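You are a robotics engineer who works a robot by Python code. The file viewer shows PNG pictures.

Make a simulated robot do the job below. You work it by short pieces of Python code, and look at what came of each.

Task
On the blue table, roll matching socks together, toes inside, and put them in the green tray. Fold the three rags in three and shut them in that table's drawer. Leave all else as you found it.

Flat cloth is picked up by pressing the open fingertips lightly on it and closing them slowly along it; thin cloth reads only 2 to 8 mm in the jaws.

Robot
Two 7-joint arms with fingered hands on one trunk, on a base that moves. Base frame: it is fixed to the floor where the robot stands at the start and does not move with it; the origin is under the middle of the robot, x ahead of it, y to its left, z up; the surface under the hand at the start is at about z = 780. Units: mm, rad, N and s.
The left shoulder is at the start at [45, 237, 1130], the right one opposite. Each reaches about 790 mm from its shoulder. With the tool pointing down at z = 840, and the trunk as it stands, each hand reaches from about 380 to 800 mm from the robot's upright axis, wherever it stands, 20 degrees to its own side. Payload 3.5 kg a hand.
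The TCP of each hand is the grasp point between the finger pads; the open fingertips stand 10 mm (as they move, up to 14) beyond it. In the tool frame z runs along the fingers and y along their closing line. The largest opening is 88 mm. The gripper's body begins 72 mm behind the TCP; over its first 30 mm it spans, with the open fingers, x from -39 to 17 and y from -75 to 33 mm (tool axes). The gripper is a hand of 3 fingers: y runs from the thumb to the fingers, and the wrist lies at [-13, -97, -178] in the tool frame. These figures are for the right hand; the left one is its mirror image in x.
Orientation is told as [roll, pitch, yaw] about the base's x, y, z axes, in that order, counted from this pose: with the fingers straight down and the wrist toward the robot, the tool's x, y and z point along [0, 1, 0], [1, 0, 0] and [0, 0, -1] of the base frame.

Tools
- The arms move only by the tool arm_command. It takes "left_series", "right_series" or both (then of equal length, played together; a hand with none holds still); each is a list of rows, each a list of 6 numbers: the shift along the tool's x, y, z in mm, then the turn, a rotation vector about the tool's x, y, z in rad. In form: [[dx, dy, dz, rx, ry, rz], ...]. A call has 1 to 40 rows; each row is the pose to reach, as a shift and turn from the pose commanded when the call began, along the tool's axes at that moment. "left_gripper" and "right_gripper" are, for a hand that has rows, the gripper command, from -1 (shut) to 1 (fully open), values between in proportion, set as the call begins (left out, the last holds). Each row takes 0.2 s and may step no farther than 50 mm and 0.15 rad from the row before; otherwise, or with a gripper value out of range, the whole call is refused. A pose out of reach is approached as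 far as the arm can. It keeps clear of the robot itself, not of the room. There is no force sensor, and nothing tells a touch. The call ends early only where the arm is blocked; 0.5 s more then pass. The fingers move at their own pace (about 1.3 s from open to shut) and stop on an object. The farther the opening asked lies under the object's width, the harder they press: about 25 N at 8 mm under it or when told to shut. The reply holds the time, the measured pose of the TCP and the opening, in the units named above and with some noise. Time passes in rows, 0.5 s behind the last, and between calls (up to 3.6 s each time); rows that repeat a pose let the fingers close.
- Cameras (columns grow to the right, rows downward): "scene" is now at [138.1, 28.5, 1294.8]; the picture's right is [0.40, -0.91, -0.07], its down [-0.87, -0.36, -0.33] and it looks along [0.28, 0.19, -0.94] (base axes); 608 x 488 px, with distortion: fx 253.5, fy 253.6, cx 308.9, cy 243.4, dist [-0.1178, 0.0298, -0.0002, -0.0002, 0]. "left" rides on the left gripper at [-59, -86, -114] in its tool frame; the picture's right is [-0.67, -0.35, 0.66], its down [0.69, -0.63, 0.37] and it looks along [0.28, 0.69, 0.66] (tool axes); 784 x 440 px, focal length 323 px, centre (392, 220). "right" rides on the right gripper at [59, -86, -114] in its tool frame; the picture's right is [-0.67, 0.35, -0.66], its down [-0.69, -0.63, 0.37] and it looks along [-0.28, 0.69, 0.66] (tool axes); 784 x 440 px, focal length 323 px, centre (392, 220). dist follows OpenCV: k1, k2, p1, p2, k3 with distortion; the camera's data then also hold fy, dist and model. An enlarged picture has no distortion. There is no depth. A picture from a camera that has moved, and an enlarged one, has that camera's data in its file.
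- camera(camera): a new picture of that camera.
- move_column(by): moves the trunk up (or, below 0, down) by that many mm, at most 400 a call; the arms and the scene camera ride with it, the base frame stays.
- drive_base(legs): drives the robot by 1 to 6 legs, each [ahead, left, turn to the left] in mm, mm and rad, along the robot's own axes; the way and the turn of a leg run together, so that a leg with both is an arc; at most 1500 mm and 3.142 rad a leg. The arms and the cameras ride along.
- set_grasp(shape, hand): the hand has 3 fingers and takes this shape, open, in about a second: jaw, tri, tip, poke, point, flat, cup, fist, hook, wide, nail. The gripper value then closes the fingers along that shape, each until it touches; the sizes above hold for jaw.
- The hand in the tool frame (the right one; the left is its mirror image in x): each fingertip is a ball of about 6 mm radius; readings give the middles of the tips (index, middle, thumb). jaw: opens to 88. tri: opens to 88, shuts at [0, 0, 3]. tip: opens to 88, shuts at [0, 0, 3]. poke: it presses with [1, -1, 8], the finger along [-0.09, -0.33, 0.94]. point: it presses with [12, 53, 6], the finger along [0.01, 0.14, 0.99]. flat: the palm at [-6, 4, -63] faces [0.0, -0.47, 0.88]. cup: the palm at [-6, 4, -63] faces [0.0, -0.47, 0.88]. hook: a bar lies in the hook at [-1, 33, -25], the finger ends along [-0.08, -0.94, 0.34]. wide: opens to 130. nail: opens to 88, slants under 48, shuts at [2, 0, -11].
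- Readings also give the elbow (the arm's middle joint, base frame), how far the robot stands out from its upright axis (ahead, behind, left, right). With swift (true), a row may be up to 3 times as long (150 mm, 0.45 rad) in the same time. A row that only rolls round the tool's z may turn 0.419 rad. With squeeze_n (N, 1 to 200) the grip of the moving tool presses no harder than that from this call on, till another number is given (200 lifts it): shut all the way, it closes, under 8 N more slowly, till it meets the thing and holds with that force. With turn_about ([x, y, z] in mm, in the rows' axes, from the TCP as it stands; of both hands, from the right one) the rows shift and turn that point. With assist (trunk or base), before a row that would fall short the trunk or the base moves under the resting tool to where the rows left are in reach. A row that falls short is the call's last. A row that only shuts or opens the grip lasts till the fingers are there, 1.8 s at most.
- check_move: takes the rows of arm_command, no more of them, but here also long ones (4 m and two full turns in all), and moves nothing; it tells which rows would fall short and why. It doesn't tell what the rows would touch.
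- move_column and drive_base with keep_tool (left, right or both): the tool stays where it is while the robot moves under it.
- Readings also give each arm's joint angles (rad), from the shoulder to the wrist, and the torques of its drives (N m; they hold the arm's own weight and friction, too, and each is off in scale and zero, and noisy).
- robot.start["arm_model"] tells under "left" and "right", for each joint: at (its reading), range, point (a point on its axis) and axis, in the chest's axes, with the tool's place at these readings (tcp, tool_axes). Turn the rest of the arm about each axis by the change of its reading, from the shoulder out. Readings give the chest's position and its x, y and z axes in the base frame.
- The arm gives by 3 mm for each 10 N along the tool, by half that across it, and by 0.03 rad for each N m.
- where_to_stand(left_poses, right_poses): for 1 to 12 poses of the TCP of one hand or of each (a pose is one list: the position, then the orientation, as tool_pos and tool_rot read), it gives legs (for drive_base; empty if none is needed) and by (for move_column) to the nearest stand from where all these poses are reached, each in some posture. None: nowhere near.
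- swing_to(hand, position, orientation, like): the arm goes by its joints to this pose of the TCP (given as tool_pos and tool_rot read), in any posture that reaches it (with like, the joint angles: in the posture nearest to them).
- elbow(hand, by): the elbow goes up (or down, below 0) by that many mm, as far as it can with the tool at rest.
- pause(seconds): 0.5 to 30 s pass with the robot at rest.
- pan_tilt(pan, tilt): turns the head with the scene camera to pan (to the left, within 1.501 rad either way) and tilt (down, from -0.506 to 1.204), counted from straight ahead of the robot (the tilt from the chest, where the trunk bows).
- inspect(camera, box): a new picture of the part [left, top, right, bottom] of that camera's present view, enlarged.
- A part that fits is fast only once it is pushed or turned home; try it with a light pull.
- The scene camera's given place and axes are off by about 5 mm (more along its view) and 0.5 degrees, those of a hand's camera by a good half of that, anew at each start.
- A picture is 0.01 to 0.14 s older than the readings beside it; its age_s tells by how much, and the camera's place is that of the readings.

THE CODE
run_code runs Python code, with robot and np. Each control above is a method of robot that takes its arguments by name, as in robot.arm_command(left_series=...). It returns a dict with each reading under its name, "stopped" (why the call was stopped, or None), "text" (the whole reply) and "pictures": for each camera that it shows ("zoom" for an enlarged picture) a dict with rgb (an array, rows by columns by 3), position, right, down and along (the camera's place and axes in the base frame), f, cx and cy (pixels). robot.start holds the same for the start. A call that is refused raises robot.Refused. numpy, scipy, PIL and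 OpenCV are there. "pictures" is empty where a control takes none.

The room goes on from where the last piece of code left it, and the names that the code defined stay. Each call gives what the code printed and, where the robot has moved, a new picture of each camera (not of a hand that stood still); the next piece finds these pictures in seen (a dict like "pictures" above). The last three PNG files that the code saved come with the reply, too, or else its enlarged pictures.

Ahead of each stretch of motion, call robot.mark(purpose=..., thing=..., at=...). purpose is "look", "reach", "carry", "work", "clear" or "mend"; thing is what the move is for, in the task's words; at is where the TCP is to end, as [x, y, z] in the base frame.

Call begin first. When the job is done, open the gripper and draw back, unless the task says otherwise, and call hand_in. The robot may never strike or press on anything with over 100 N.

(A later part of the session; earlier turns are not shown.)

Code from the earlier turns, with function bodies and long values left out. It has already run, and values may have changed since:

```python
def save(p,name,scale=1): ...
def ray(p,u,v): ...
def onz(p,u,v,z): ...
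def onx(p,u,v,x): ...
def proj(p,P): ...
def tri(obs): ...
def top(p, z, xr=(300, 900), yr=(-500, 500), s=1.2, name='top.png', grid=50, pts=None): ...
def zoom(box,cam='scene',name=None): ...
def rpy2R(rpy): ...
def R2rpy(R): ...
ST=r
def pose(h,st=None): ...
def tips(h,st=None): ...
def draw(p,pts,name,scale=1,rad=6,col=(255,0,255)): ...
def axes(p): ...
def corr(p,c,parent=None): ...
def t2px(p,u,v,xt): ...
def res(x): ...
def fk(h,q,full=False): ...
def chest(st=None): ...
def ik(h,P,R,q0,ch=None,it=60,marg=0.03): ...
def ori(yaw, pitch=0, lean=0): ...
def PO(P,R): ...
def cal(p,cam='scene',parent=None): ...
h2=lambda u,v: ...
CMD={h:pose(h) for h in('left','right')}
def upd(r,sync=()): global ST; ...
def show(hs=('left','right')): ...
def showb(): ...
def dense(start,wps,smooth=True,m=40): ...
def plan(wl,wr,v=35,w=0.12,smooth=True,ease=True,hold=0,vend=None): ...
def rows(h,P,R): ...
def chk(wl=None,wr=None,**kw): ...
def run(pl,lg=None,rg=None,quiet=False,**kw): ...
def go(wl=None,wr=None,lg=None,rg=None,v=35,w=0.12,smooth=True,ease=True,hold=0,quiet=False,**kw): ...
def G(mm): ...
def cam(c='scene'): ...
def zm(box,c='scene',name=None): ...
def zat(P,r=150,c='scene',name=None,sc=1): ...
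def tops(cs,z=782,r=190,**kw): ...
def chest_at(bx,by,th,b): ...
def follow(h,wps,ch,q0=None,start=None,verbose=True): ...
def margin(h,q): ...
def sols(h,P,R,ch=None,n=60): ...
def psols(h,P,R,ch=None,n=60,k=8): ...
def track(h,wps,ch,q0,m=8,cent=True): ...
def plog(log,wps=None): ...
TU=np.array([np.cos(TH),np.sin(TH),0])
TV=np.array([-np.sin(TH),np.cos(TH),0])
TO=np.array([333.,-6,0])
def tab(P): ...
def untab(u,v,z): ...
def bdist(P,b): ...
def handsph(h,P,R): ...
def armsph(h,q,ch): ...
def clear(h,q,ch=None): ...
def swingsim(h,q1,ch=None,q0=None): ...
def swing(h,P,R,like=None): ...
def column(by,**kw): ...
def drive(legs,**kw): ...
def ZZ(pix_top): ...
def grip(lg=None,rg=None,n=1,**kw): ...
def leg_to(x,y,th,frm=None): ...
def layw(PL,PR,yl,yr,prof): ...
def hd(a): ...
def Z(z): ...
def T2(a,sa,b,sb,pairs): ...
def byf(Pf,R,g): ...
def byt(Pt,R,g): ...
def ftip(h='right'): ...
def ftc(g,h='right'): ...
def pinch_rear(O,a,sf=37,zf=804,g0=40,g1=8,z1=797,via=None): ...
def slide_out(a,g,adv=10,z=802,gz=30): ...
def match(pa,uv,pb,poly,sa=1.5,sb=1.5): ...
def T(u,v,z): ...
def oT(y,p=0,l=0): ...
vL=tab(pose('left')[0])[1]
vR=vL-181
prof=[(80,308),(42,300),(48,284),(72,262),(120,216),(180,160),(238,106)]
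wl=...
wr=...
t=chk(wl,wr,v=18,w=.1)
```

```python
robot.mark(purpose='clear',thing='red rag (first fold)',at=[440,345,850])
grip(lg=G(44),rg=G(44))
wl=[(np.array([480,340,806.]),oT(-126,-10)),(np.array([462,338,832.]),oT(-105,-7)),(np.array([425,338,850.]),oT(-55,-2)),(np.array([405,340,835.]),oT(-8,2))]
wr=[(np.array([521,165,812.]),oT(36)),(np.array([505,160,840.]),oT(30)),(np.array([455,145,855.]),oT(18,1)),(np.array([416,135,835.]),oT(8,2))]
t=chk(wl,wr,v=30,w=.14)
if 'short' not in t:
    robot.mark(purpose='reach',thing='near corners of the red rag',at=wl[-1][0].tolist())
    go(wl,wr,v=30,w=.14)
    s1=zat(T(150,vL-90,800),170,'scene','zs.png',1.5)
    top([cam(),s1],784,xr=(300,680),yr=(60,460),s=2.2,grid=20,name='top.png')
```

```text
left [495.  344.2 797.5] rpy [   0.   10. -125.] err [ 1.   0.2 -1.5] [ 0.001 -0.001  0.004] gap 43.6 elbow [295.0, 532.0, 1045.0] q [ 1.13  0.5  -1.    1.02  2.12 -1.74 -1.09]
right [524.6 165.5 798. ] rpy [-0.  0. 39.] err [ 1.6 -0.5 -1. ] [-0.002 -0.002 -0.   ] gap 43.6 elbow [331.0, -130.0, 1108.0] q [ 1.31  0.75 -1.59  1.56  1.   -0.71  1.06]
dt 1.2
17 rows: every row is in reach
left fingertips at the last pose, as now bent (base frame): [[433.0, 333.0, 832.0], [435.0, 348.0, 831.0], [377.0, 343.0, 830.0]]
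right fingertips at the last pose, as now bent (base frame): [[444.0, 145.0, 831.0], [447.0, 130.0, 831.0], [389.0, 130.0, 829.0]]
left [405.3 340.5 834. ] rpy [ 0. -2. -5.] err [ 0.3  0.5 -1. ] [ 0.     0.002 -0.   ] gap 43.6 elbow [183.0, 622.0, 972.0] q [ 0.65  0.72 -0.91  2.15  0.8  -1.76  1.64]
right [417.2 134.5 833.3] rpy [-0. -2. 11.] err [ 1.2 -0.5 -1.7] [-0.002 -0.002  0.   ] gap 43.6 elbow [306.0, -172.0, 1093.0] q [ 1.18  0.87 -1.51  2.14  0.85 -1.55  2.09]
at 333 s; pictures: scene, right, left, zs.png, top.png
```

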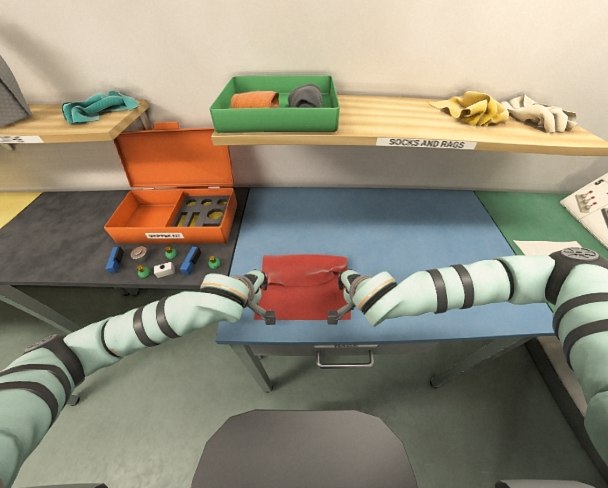

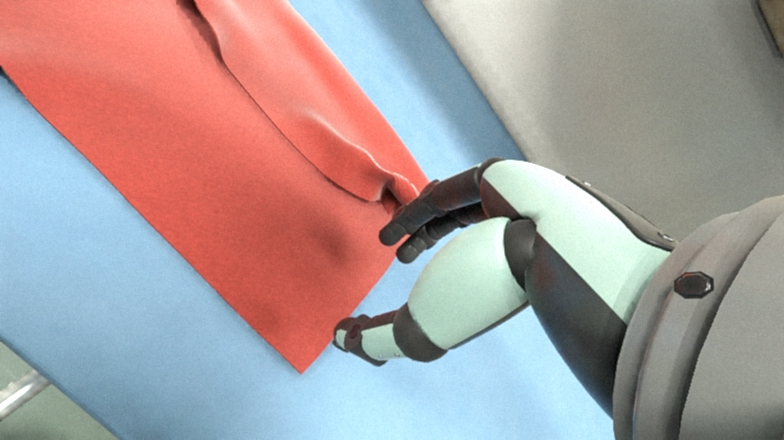

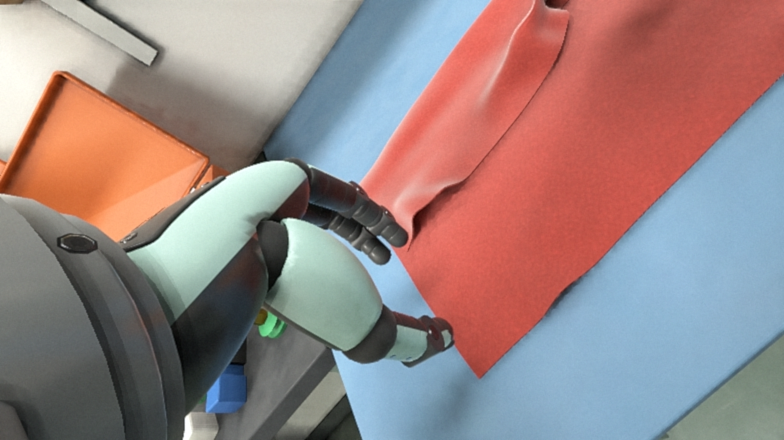

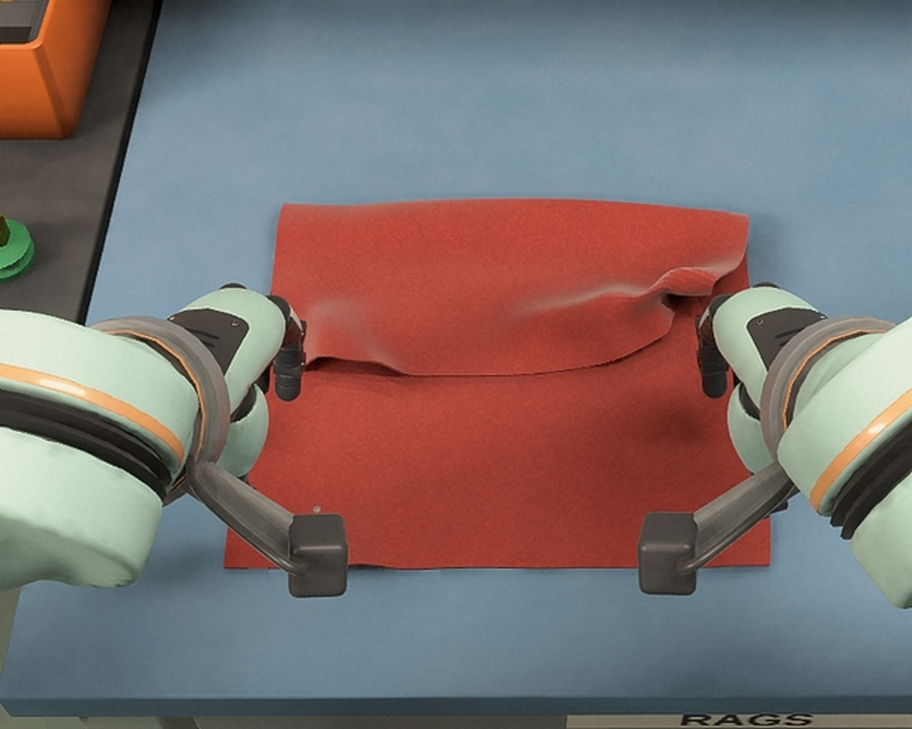

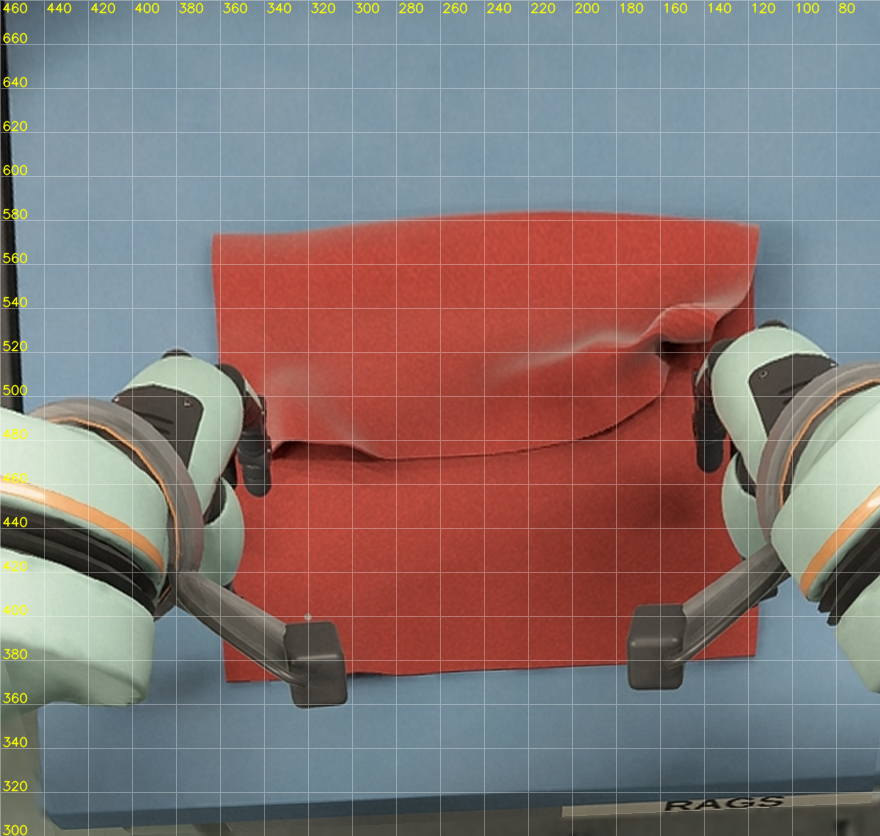

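```python
a=zat([520,145,790],45,'scene','zs.png',1.5); b=zat([520,145,790],60,'right','zr.png',1.5); c=zat([520,145,790],60,'left','zl.png',1.5)
```

```text
at 333 s; pictures: zs.png, zr.png, zl.png
```

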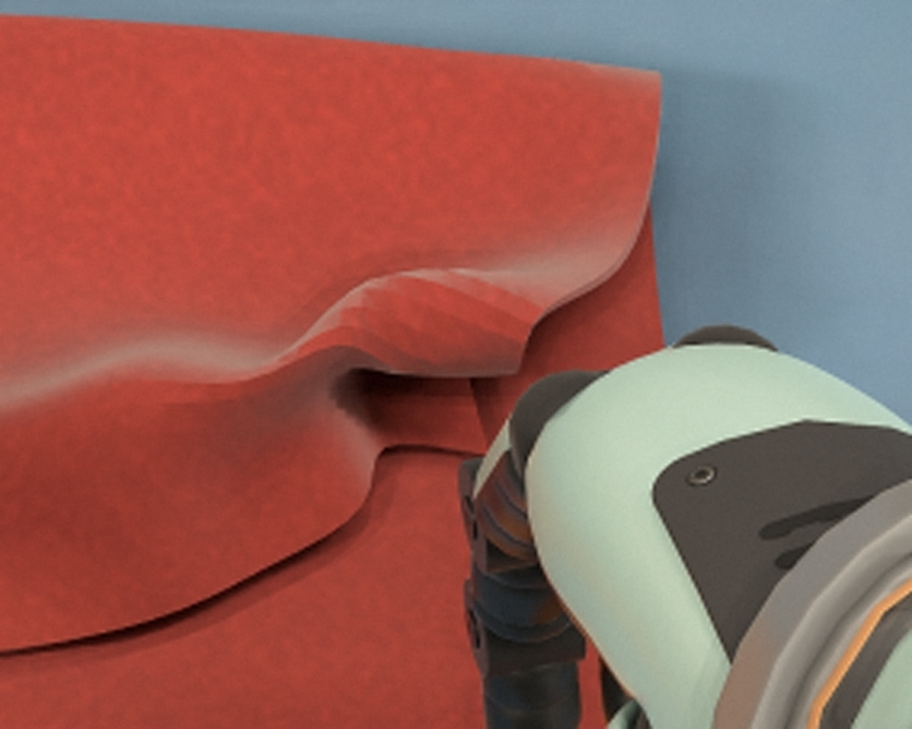

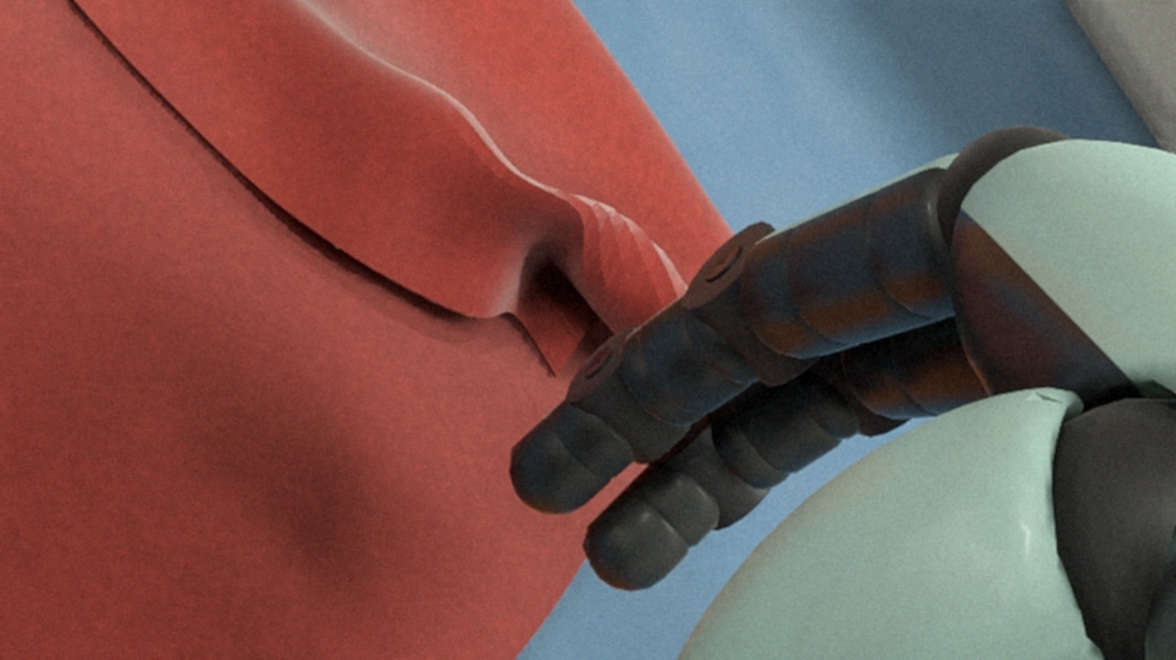

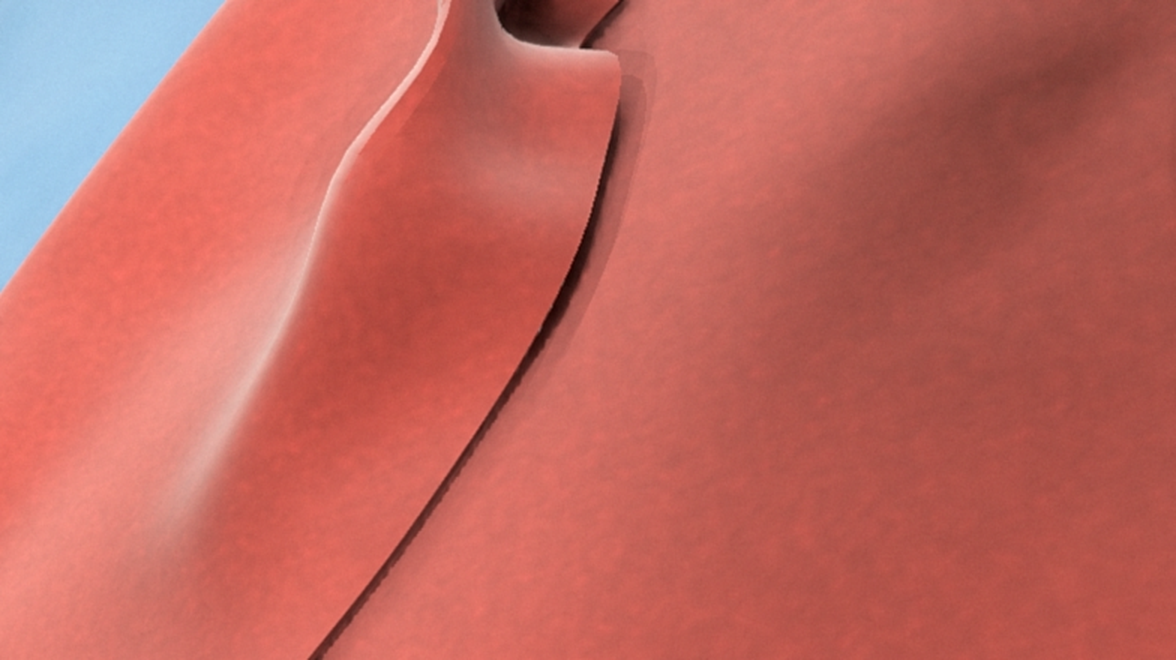

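```python
print('B',onz(b,552/1.5,376/1.5,785).round(),onz(a,490/1.5,458/1.5,785).round())
print('kink',tri([(a,378/1.5,452/1.5),(b,510/1.5,313/1.5),(c,618/1.5,55/1.5)]))
print('crest',tri([(a,335/1.5,348/1.5),(b,573/1.5,203/1.5)]))
for uv in [(520,372),(350,372),(420,270),(620,265),(470,380),(661,73)]: print(uv,[onz(a,uv[0]/1.5,uv[1]/1.5,z).round() for z in (786,798)])
for h in('left','right'): print(np.array(ST[h+'_fingertips']))
```

```text
B [510. 143. 785.] [510. 141. 785.]
kink (array([511.9, 155.9, 781.2]), [0.7, 2.7, 3.3])
crest (array([506.7, 165.1, 813.6]), [1.2, 1.2])
(520, 372) [array([523., 137., 786.]), array([515., 138., 798.])]
(350, 372) [array([522., 160., 786.]), array([514., 161., 798.])]
(420, 270) [array([540., 150., 786.]), array([531., 151., 798.])]
(620, 265) [array([542., 122., 786.]), array([533., 124., 798.])]
(470, 380) [array([522., 143., 786.]), array([513., 145., 798.])]
(661, 73) [array([575., 115., 786.]), array([566., 117., 798.])]
[[ -3.9  28.5   3.2]
 [ 10.3  28.4   4.6]
 [  0.3 -28.6   1.5]]
[[  5.6  28.    2.7]
 [ -9.1  28.5   3.3]
 [ -0.3 -28.8   2.3]]
at 333 s; pictures: none, as the robot has not moved
```

```python
R_=ori(41,2); f=hd(41); Pt=np.array([513,149,0.]); g0=38; g1=72
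P0=Pt+f*(g0/2+6.5)+Z(792.5)
wr=[(P0-f*45+Z(42),ori(25,2)),(P0-f*10+Z(20),R_),(P0-f*3+Z(6),R_),(P0,R_)]
robot.mark(purpose='mend',thing='pleat in the corner of the red rag',at=P0.tolist())
go(wr=wr,rg=G(g0),v=22,w=.12); print(tips('right').round(1))
go(wr=[(P0-f*(g1-g0)/2,R_)],rg=G(g1),v=7,ease=False,hold=1); print(tips('right').round(1))
a=zat([520,145,790],70,'scene','zs.png',1.5); b=zat([520,145,790],70,'right','zr.png',1.5); c=zat([520,145,790],70,'left','zl.png',1.5)
```

```text
right [533.6 165.5 791.9] rpy [-0. -2. 41.] err [ 1.4 -0.2 -0.6] [-0.003 -0.003  0.   ] gap 38.6 elbow [334.0, -125.0, 1111.0] q [ 1.34  0.74 -1.65  1.5   0.96 -0.58  1.02]
[[549.6 185.5 790.4]
 [559.4 174.3 790. ]
 [513.6 148.9 788.6]]
right [520.6 154.  791.9] rpy [-0. -2. 41.] err [ 1.2 -0.6 -0.6] [-0.005 -0.002 -0.002] gap 69.0 elbow [327.0, -141.0, 1110.0] q [ 1.31  0.79 -1.63  1.58  0.92 -0.61  1.06]
[[544.2 181.4 789.2]
 [557.4 171.7 790.4]
 [489.4 127.5 787. ]]
at 337 s; pictures: scene, right, zs.png, zr.png, zl.png
```

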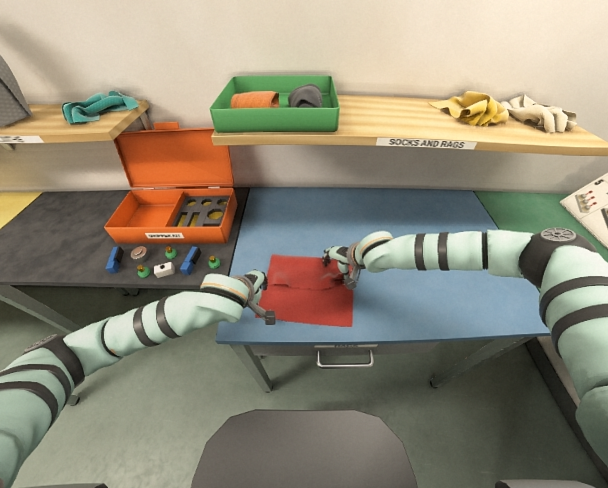

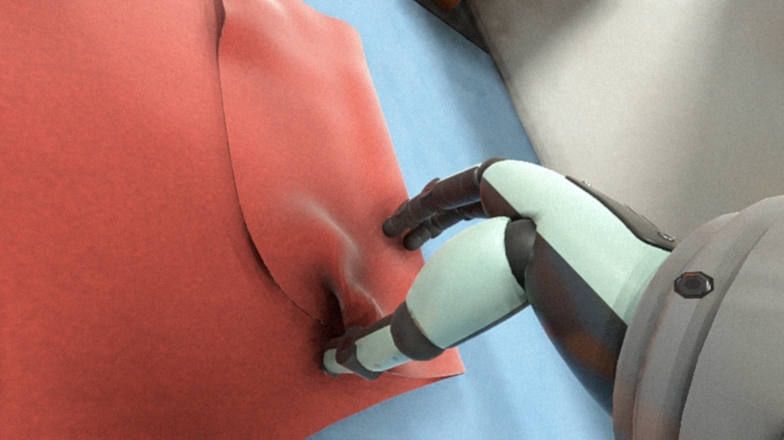

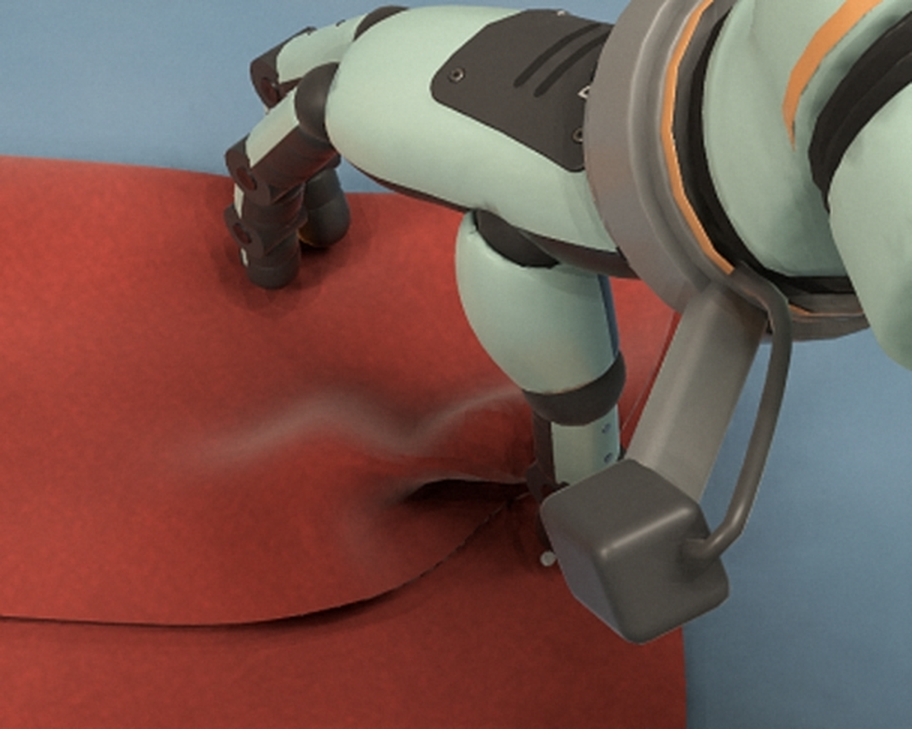

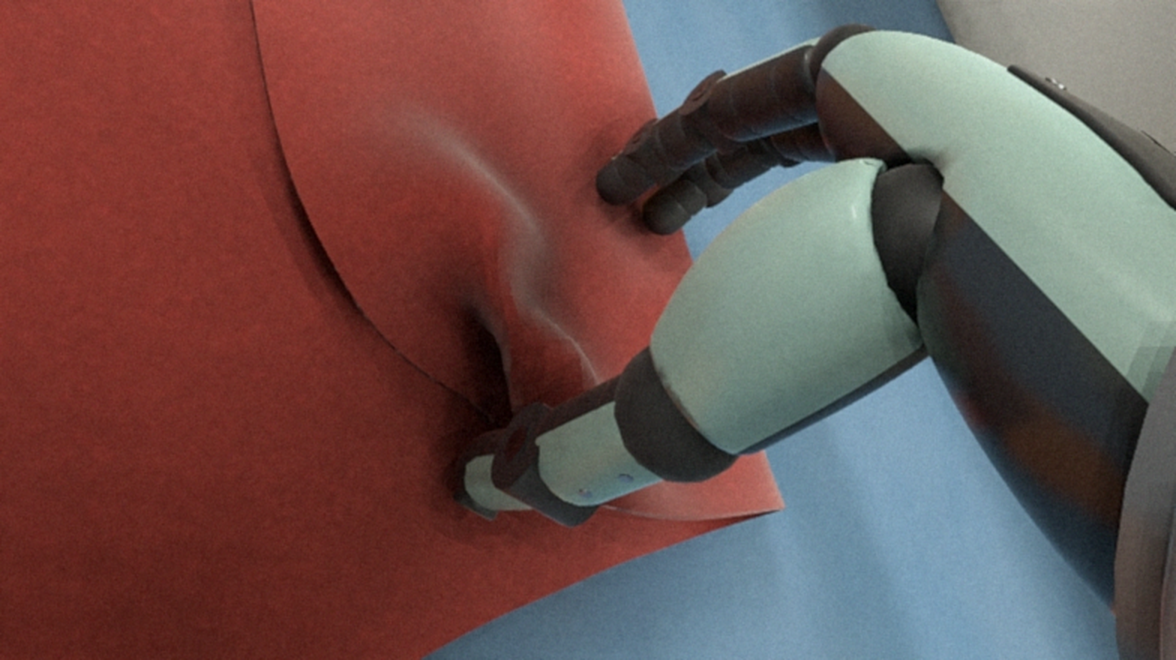

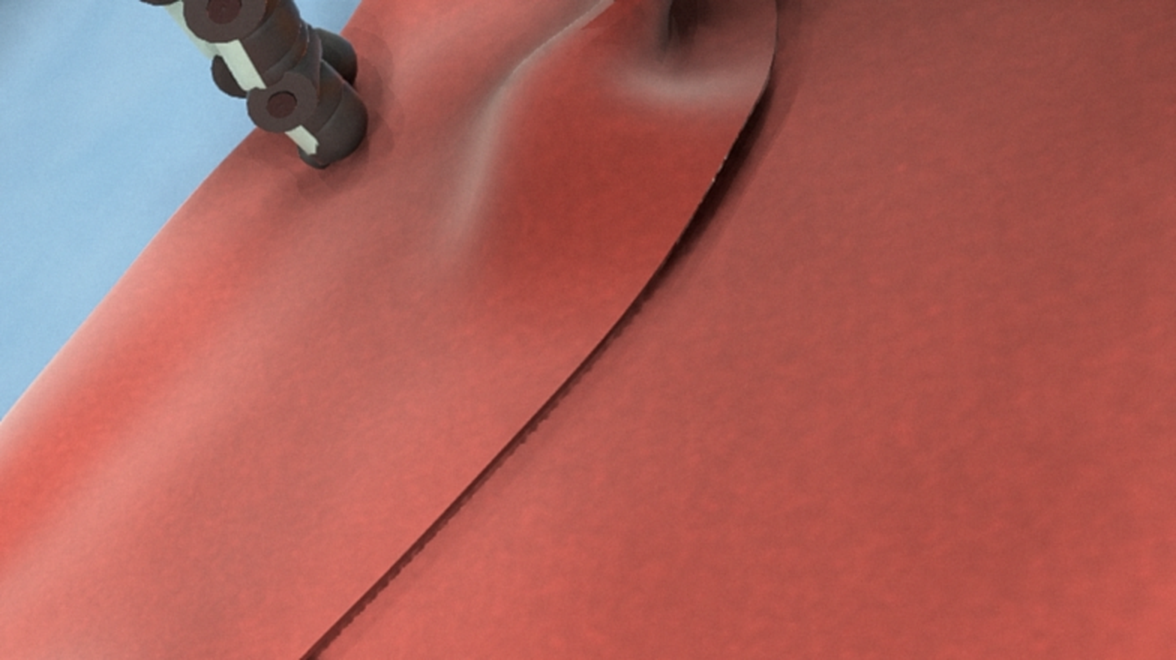

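```python
P,R=CMD['right']
robot.mark(purpose='mend',thing='pleat in the corner of the red rag',at=[490,115,835])
go(wr=[(P+Z(18),R),(np.array([490,112,838.]),ori(45,2))],v=22)
a=zat([515,140,790],60,'scene','zs.png',1.5); b=zat([515,140,790],60,'right','zr.png',1.5)
top([cam(),zat([470,240,782],170)],784,xr=(300,680),yr=(60,460),s=2.2,grid=20,name='top.png')
```

```text
right [491.6 111.7 836.8] rpy [-0. -2. 45.] err [ 1.6 -0.3 -1.2] [-0.001 -0.004 -0.001] gap 73.9 elbow [307.0, -191.0, 1155.0] q [ 1.38  1.01 -1.67  1.82  0.97 -0.57  0.98]
at 338 s; pictures: scene, right, zs.png, zr.png, top.png
```

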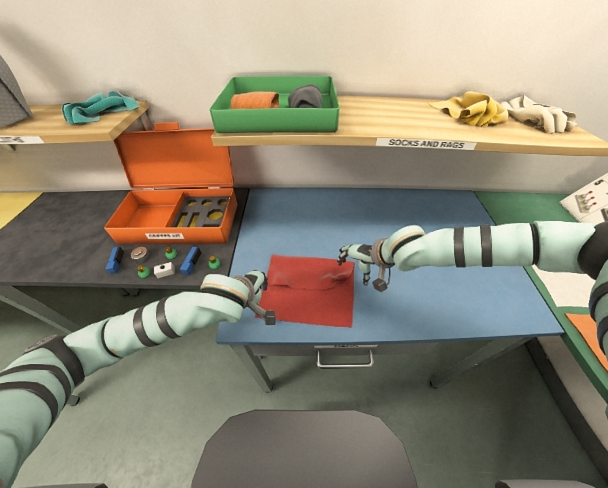

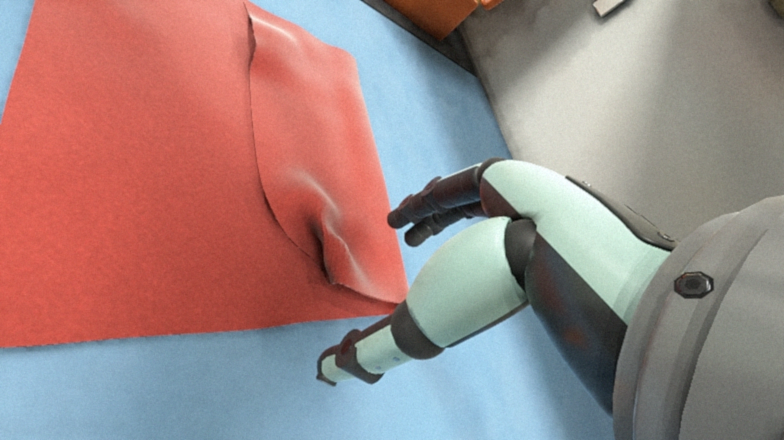

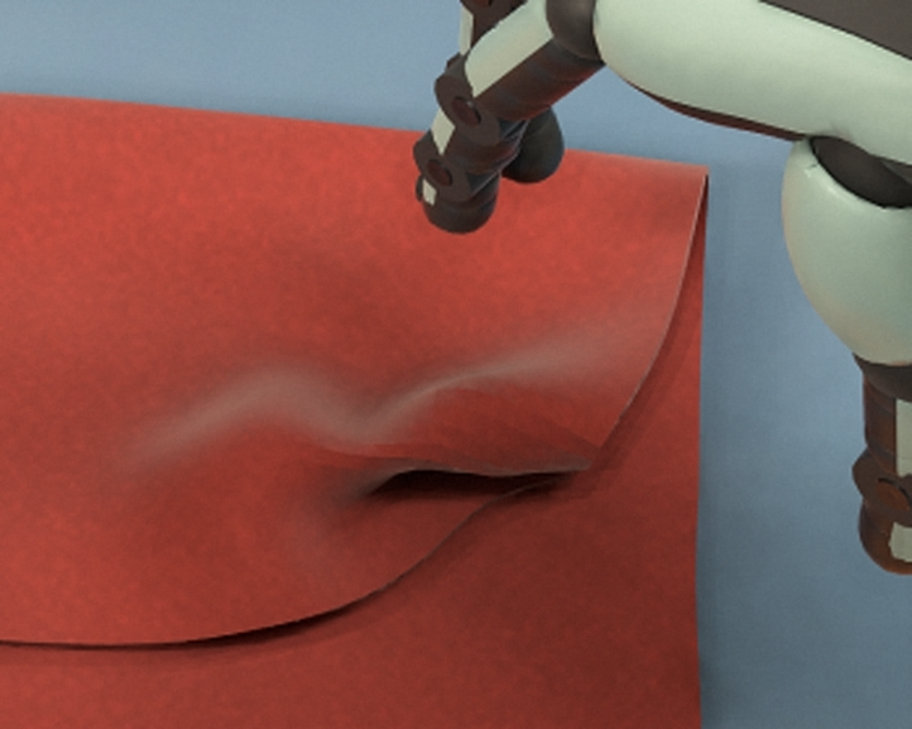

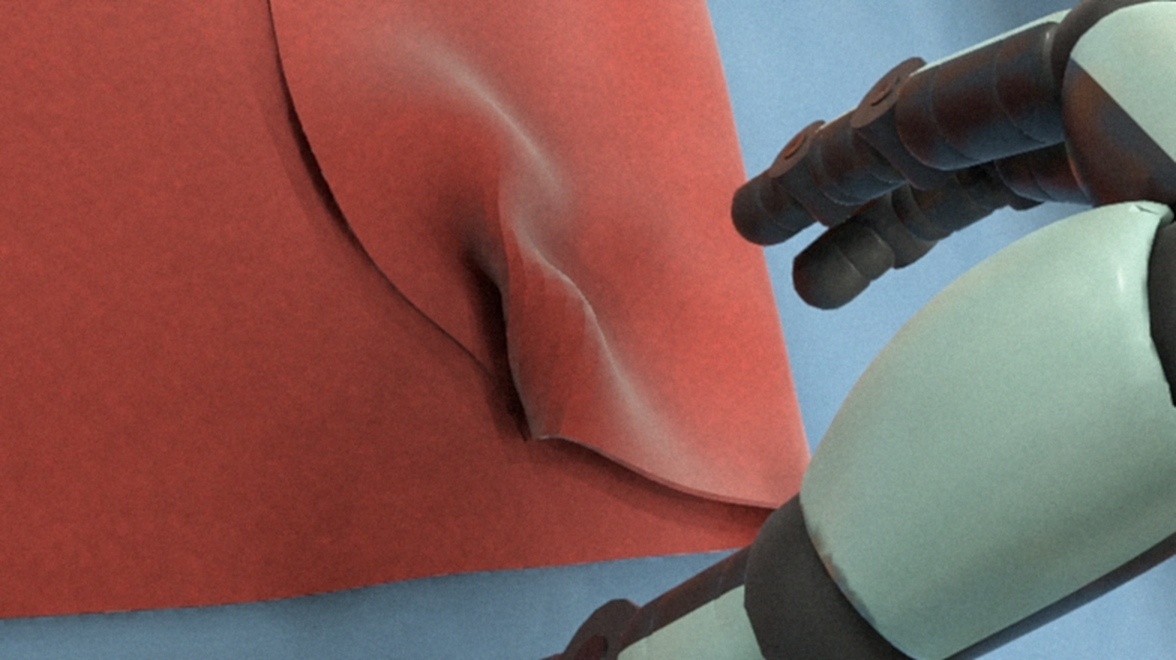

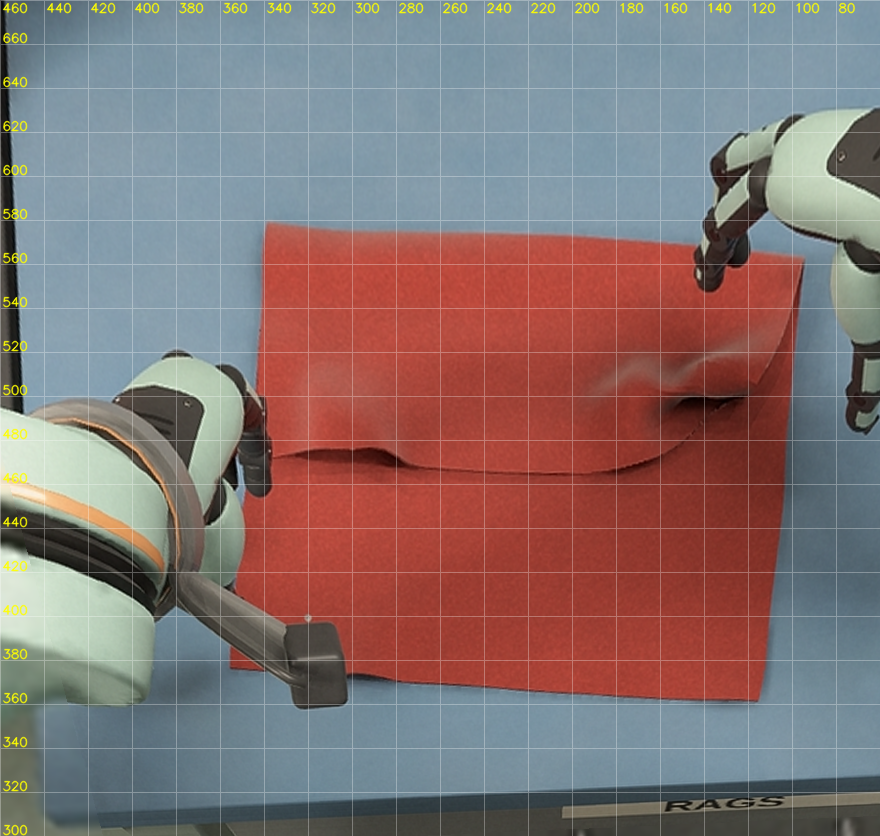

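```python
print('B',tri([(a,575/1.5,482/1.5),(b,524/1.5,440/1.5)]),'hem',onz(b,470/1.5,352/1.5,785).round(),onz(b,400/1.5,292/1.5,785).round(),'lip',tri([(a,590/1.5,466/1.5),(b,535/1.5,437/1.5)]))
R_=ori(24,-2.5); f=hd(24); Pt=np.array([500,137,0.]); g0=38; g1=80
P0=Pt+f*(g0/2+6.5)+Z(790.3)
wr=[(P0-f*18+Z(26),ori(28,0)),(P0-f*11+Z(7),R_),(P0-f*1+Z(4.5),R_),(P0,R_)]
robot.mark(purpose='mend',thing='pleat in the corner of the red rag',at=P0.tolist())
go(wr=wr,rg=G(g0),v=14,w=.12); print(tips('right').round(1))
b=zat([505,140,790],60,'right','zr0.png',1.5)
go(wr=[(P0-f*(g1-g0)/2+Z(.8),R_)],rg=G(g1),v=7,ease=False,hold=1); print(tips('right').round(1))
a=zat([500,145,790],70,'scene','zs.png',1.5); b=zat([500,145,790],70,'right','zr.png',1.5)
```

```text
B (array([494.2, 121.6, 791.9]), [1.3, 1.3]) hem [493. 139. 785.] [482. 149. 785.] lip (array([491.6, 120.4, 799.6]), [0.7, 0.7])
right [524.5 147.9 792. ] rpy [ 0.  2. 24.] err [1.2 0.5 1.7] [ 0.005 -0.007  0.002] gap 37.3 elbow [328.0, -131.0, 1102.0] q [ 1.29  0.74 -1.57  1.58  0.95 -0.9   1.4 ]
[[543.5 161.7 788.5]
 [550.8 148.2 788.1]
 [500.7 136.7 790.8]]
right [506.7 139.5 792.2] rpy [ 0.  2. 24.] err [2.6 0.7 1.1] [ 0.007 -0.012  0.002] gap 81.2 elbow [323.0, -145.0, 1104.0] q [ 1.28  0.79 -1.58  1.68  0.89 -0.93  1.48]
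[[545.  162.  787.8]
 [556.5 151.8 788.8]
 [463.8 119.8 791.7]]
at 342 s; pictures: scene, right, zr0.png, zs.png, zr.png
```

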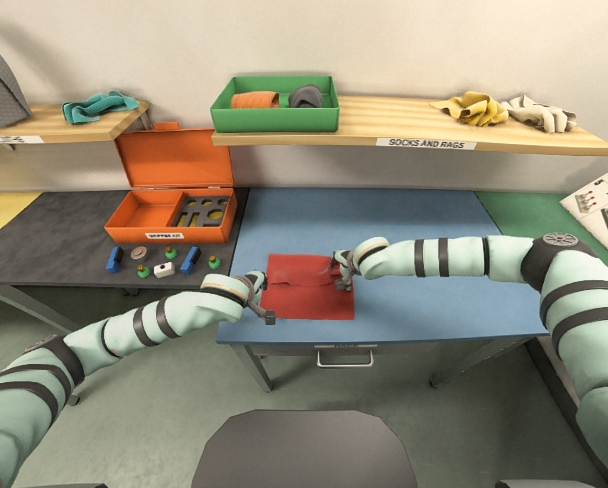

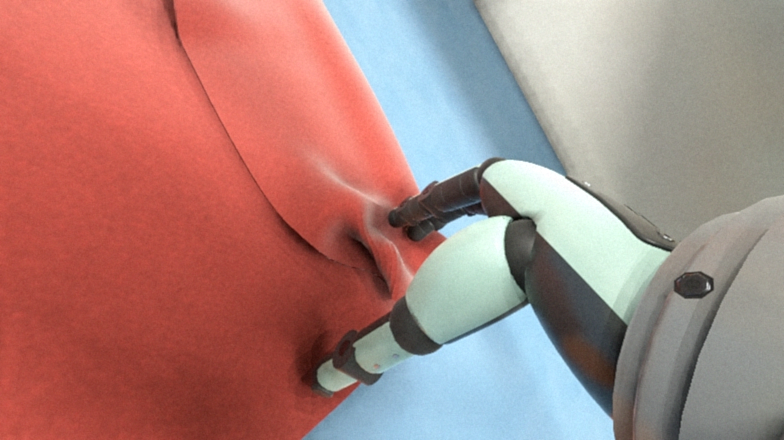

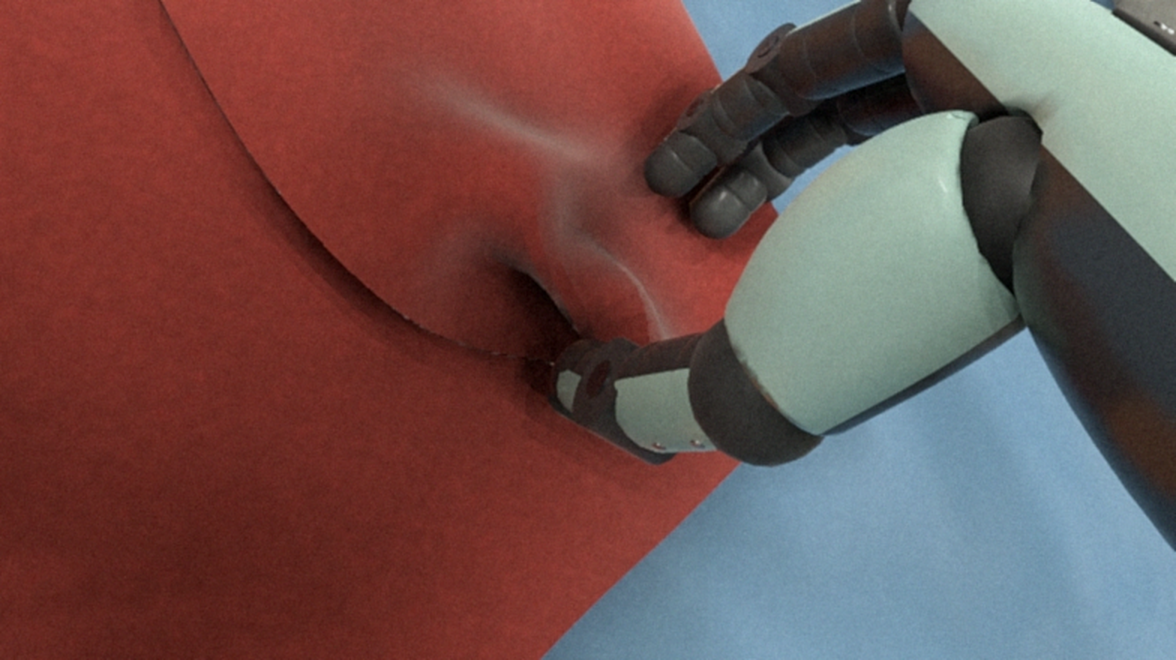

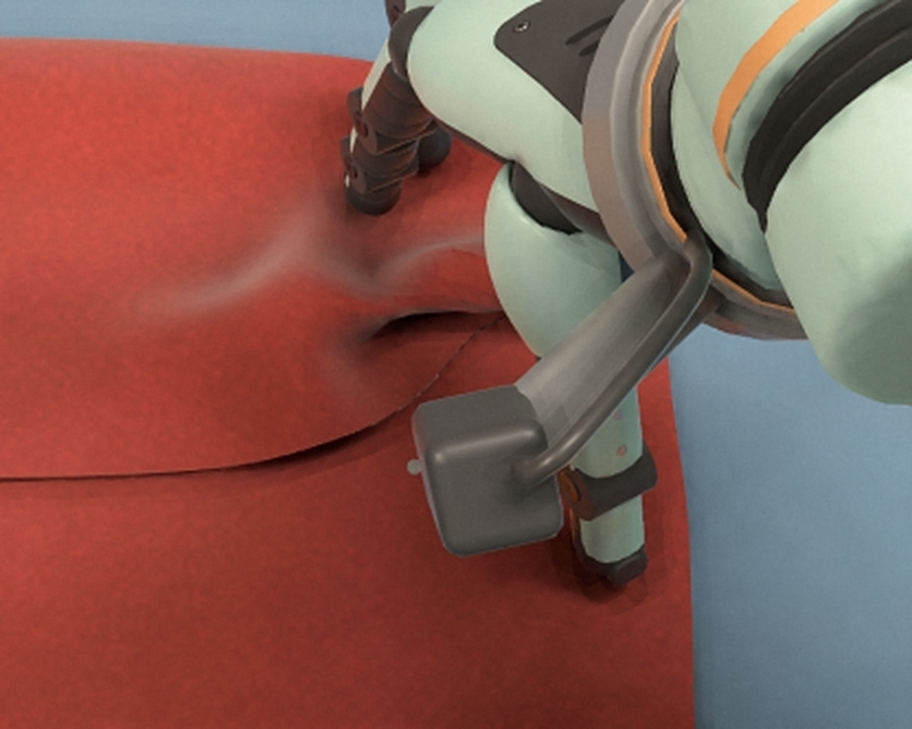

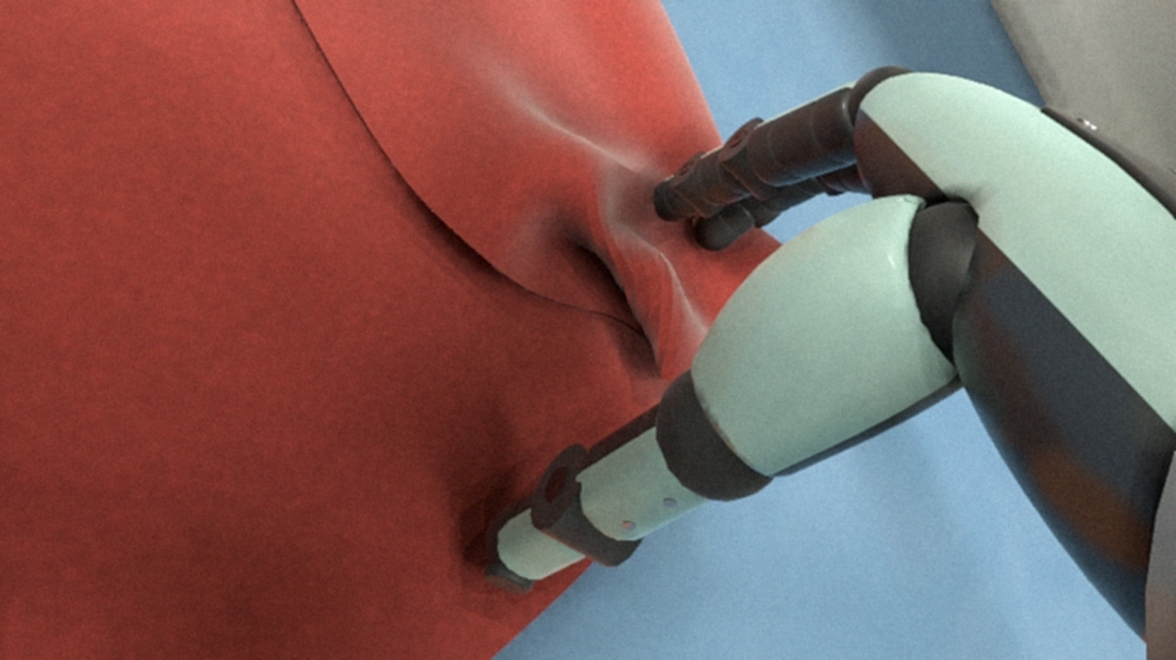

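```python
for uv in [(640,330),(560,303),(500,272),(430,205),(330,60)]: print(uv,onz(b,uv[0]/1.5,uv[1]/1.5,786).round())
print('pocket',tri([(a,375/1.5,335/1.5),(b,578/1.5,245/1.5)]))
hem=[(500,318),(470,340),(440,372),(400,415),(330,445),(240,465),(100,475)]
for uv in [(620,320),(560,303),(500,272),(430,205)]: print('hem',match(b,uv,a,hem))
lip=[(375,330),(400,316),(440,311),(495,312)]
for uv in [(600,250),(620,285),(640,330)]: print('lip',match(b,uv,a,lip))
top([cam(),b],785,xr=(430,600),yr=(80,250),s=5,grid=10,name='top.png');
```

```text
(640, 330) [516. 138. 786.]
(560, 303) [500. 153. 786.]
(500, 272) [490. 164. 786.]
(430, 205) [483. 182. 786.]
(330, 60) [478. 215. 786.]
pocket (array([504.3, 161.9, 794.6]), [0.1, 0.1])
hem (array([497.5, 145.1, 803.5]), 0.0, array([468., 342.]))
hem (array([486. , 153.7, 804.7]), 0.1, array([425., 388.]))
hem (array([473.1, 163.1, 812. ]), 0.1, array([378., 424.]))
hem (array([459.5, 174.6, 825.3]), 0.0, array([321., 447.]))
lip (array([504.2, 158.9, 800. ]), 0.0, array([392., 320.]))
lip (array([513.1, 150. , 790.3]), 0.0, array([433., 312.]))
lip (array([518.4, 138.1, 783.3]), 0.1, array([489., 312.]))
at 342 s; pictures: top.png
```

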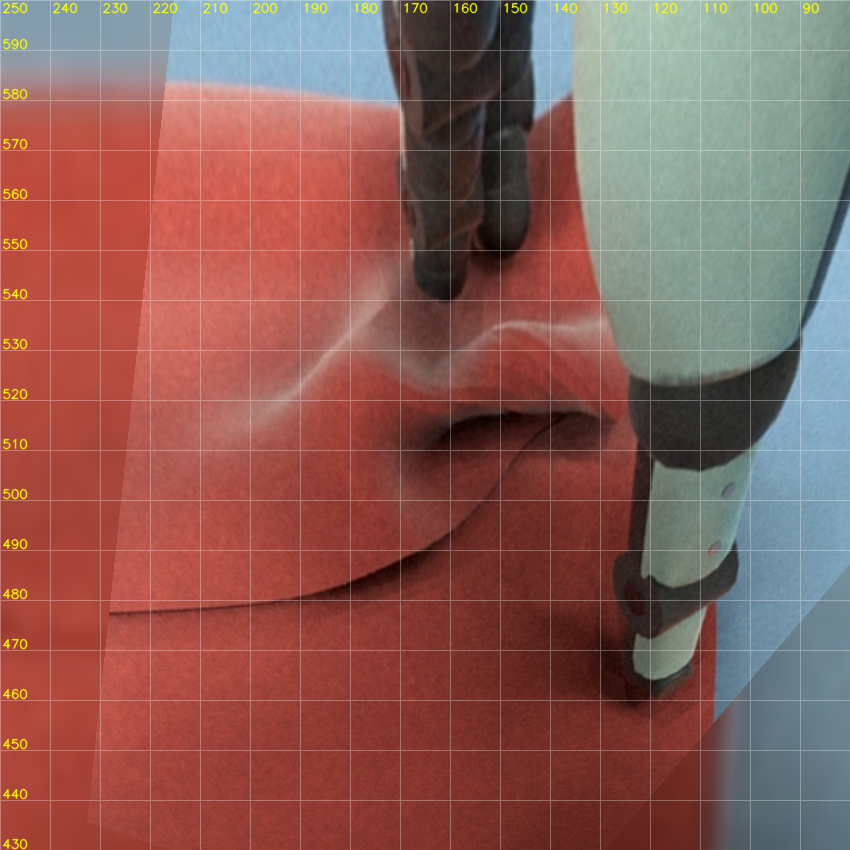

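```python
P,R=CMD['right']
R_=ori(20,1); f=hd(20); Pt=np.array([503,161,0.]); g0=38; g1=68
P0=Pt+f*(g0/2+6.5)+Z(789.8)
robot.mark(purpose='mend',thing='pleat in the corner of the red rag',at=P0.tolist())
go(wr=[(P+Z(22),R)],v=22,quiet=True)
go(wr=[(P0-f*6+Z(24),R_),(P0-f*2+Z(8),R_),(P0,R_)],rg=G(g0),v=12,w=.12); print(tips('right').round(1))
b=zat([505,140,790],60,'right','zr0.png',1.5)
go(wr=[(P0-f*(g1-g0)/2,R_)],rg=G(g1),v=7,ease=False,hold=1); print(tips('right').round(1))
a=zat([500,145,790],70,'scene','zs.png',1.5); b=zat([500,145,790],70,'right','zr.png',1.5)
```

```text
right [528.2 170.2 791.7] rpy [-0. -1. 20.] err [1.2 0.5 1.9] [-0.004  0.004  0.004] gap 38.0 elbow [331.0, -115.0, 1090.0] q [ 1.27  0.68 -1.54  1.56  0.86 -1.    1.56]
[[549.6 183.5 789. ]
 [554.1 170.5 788.5]
 [504.3 161.5 788.9]]
right [513.3 165.6 791.8] rpy [ 0. -1. 20.] err [0.4 1.  2. ] [-0.002  0.005  0.004] gap 65.7 elbow [328.0, -123.0, 1091.0] q [ 1.26  0.71 -1.55  1.63  0.84 -1.03  1.61]
[[541.7 182.1 788.6]
 [550.  169.2 789.3]
 [476.9 152.9 788.5]]
at 347 s; pictures: scene, right, zr0.png, zs.png, zr.png
```

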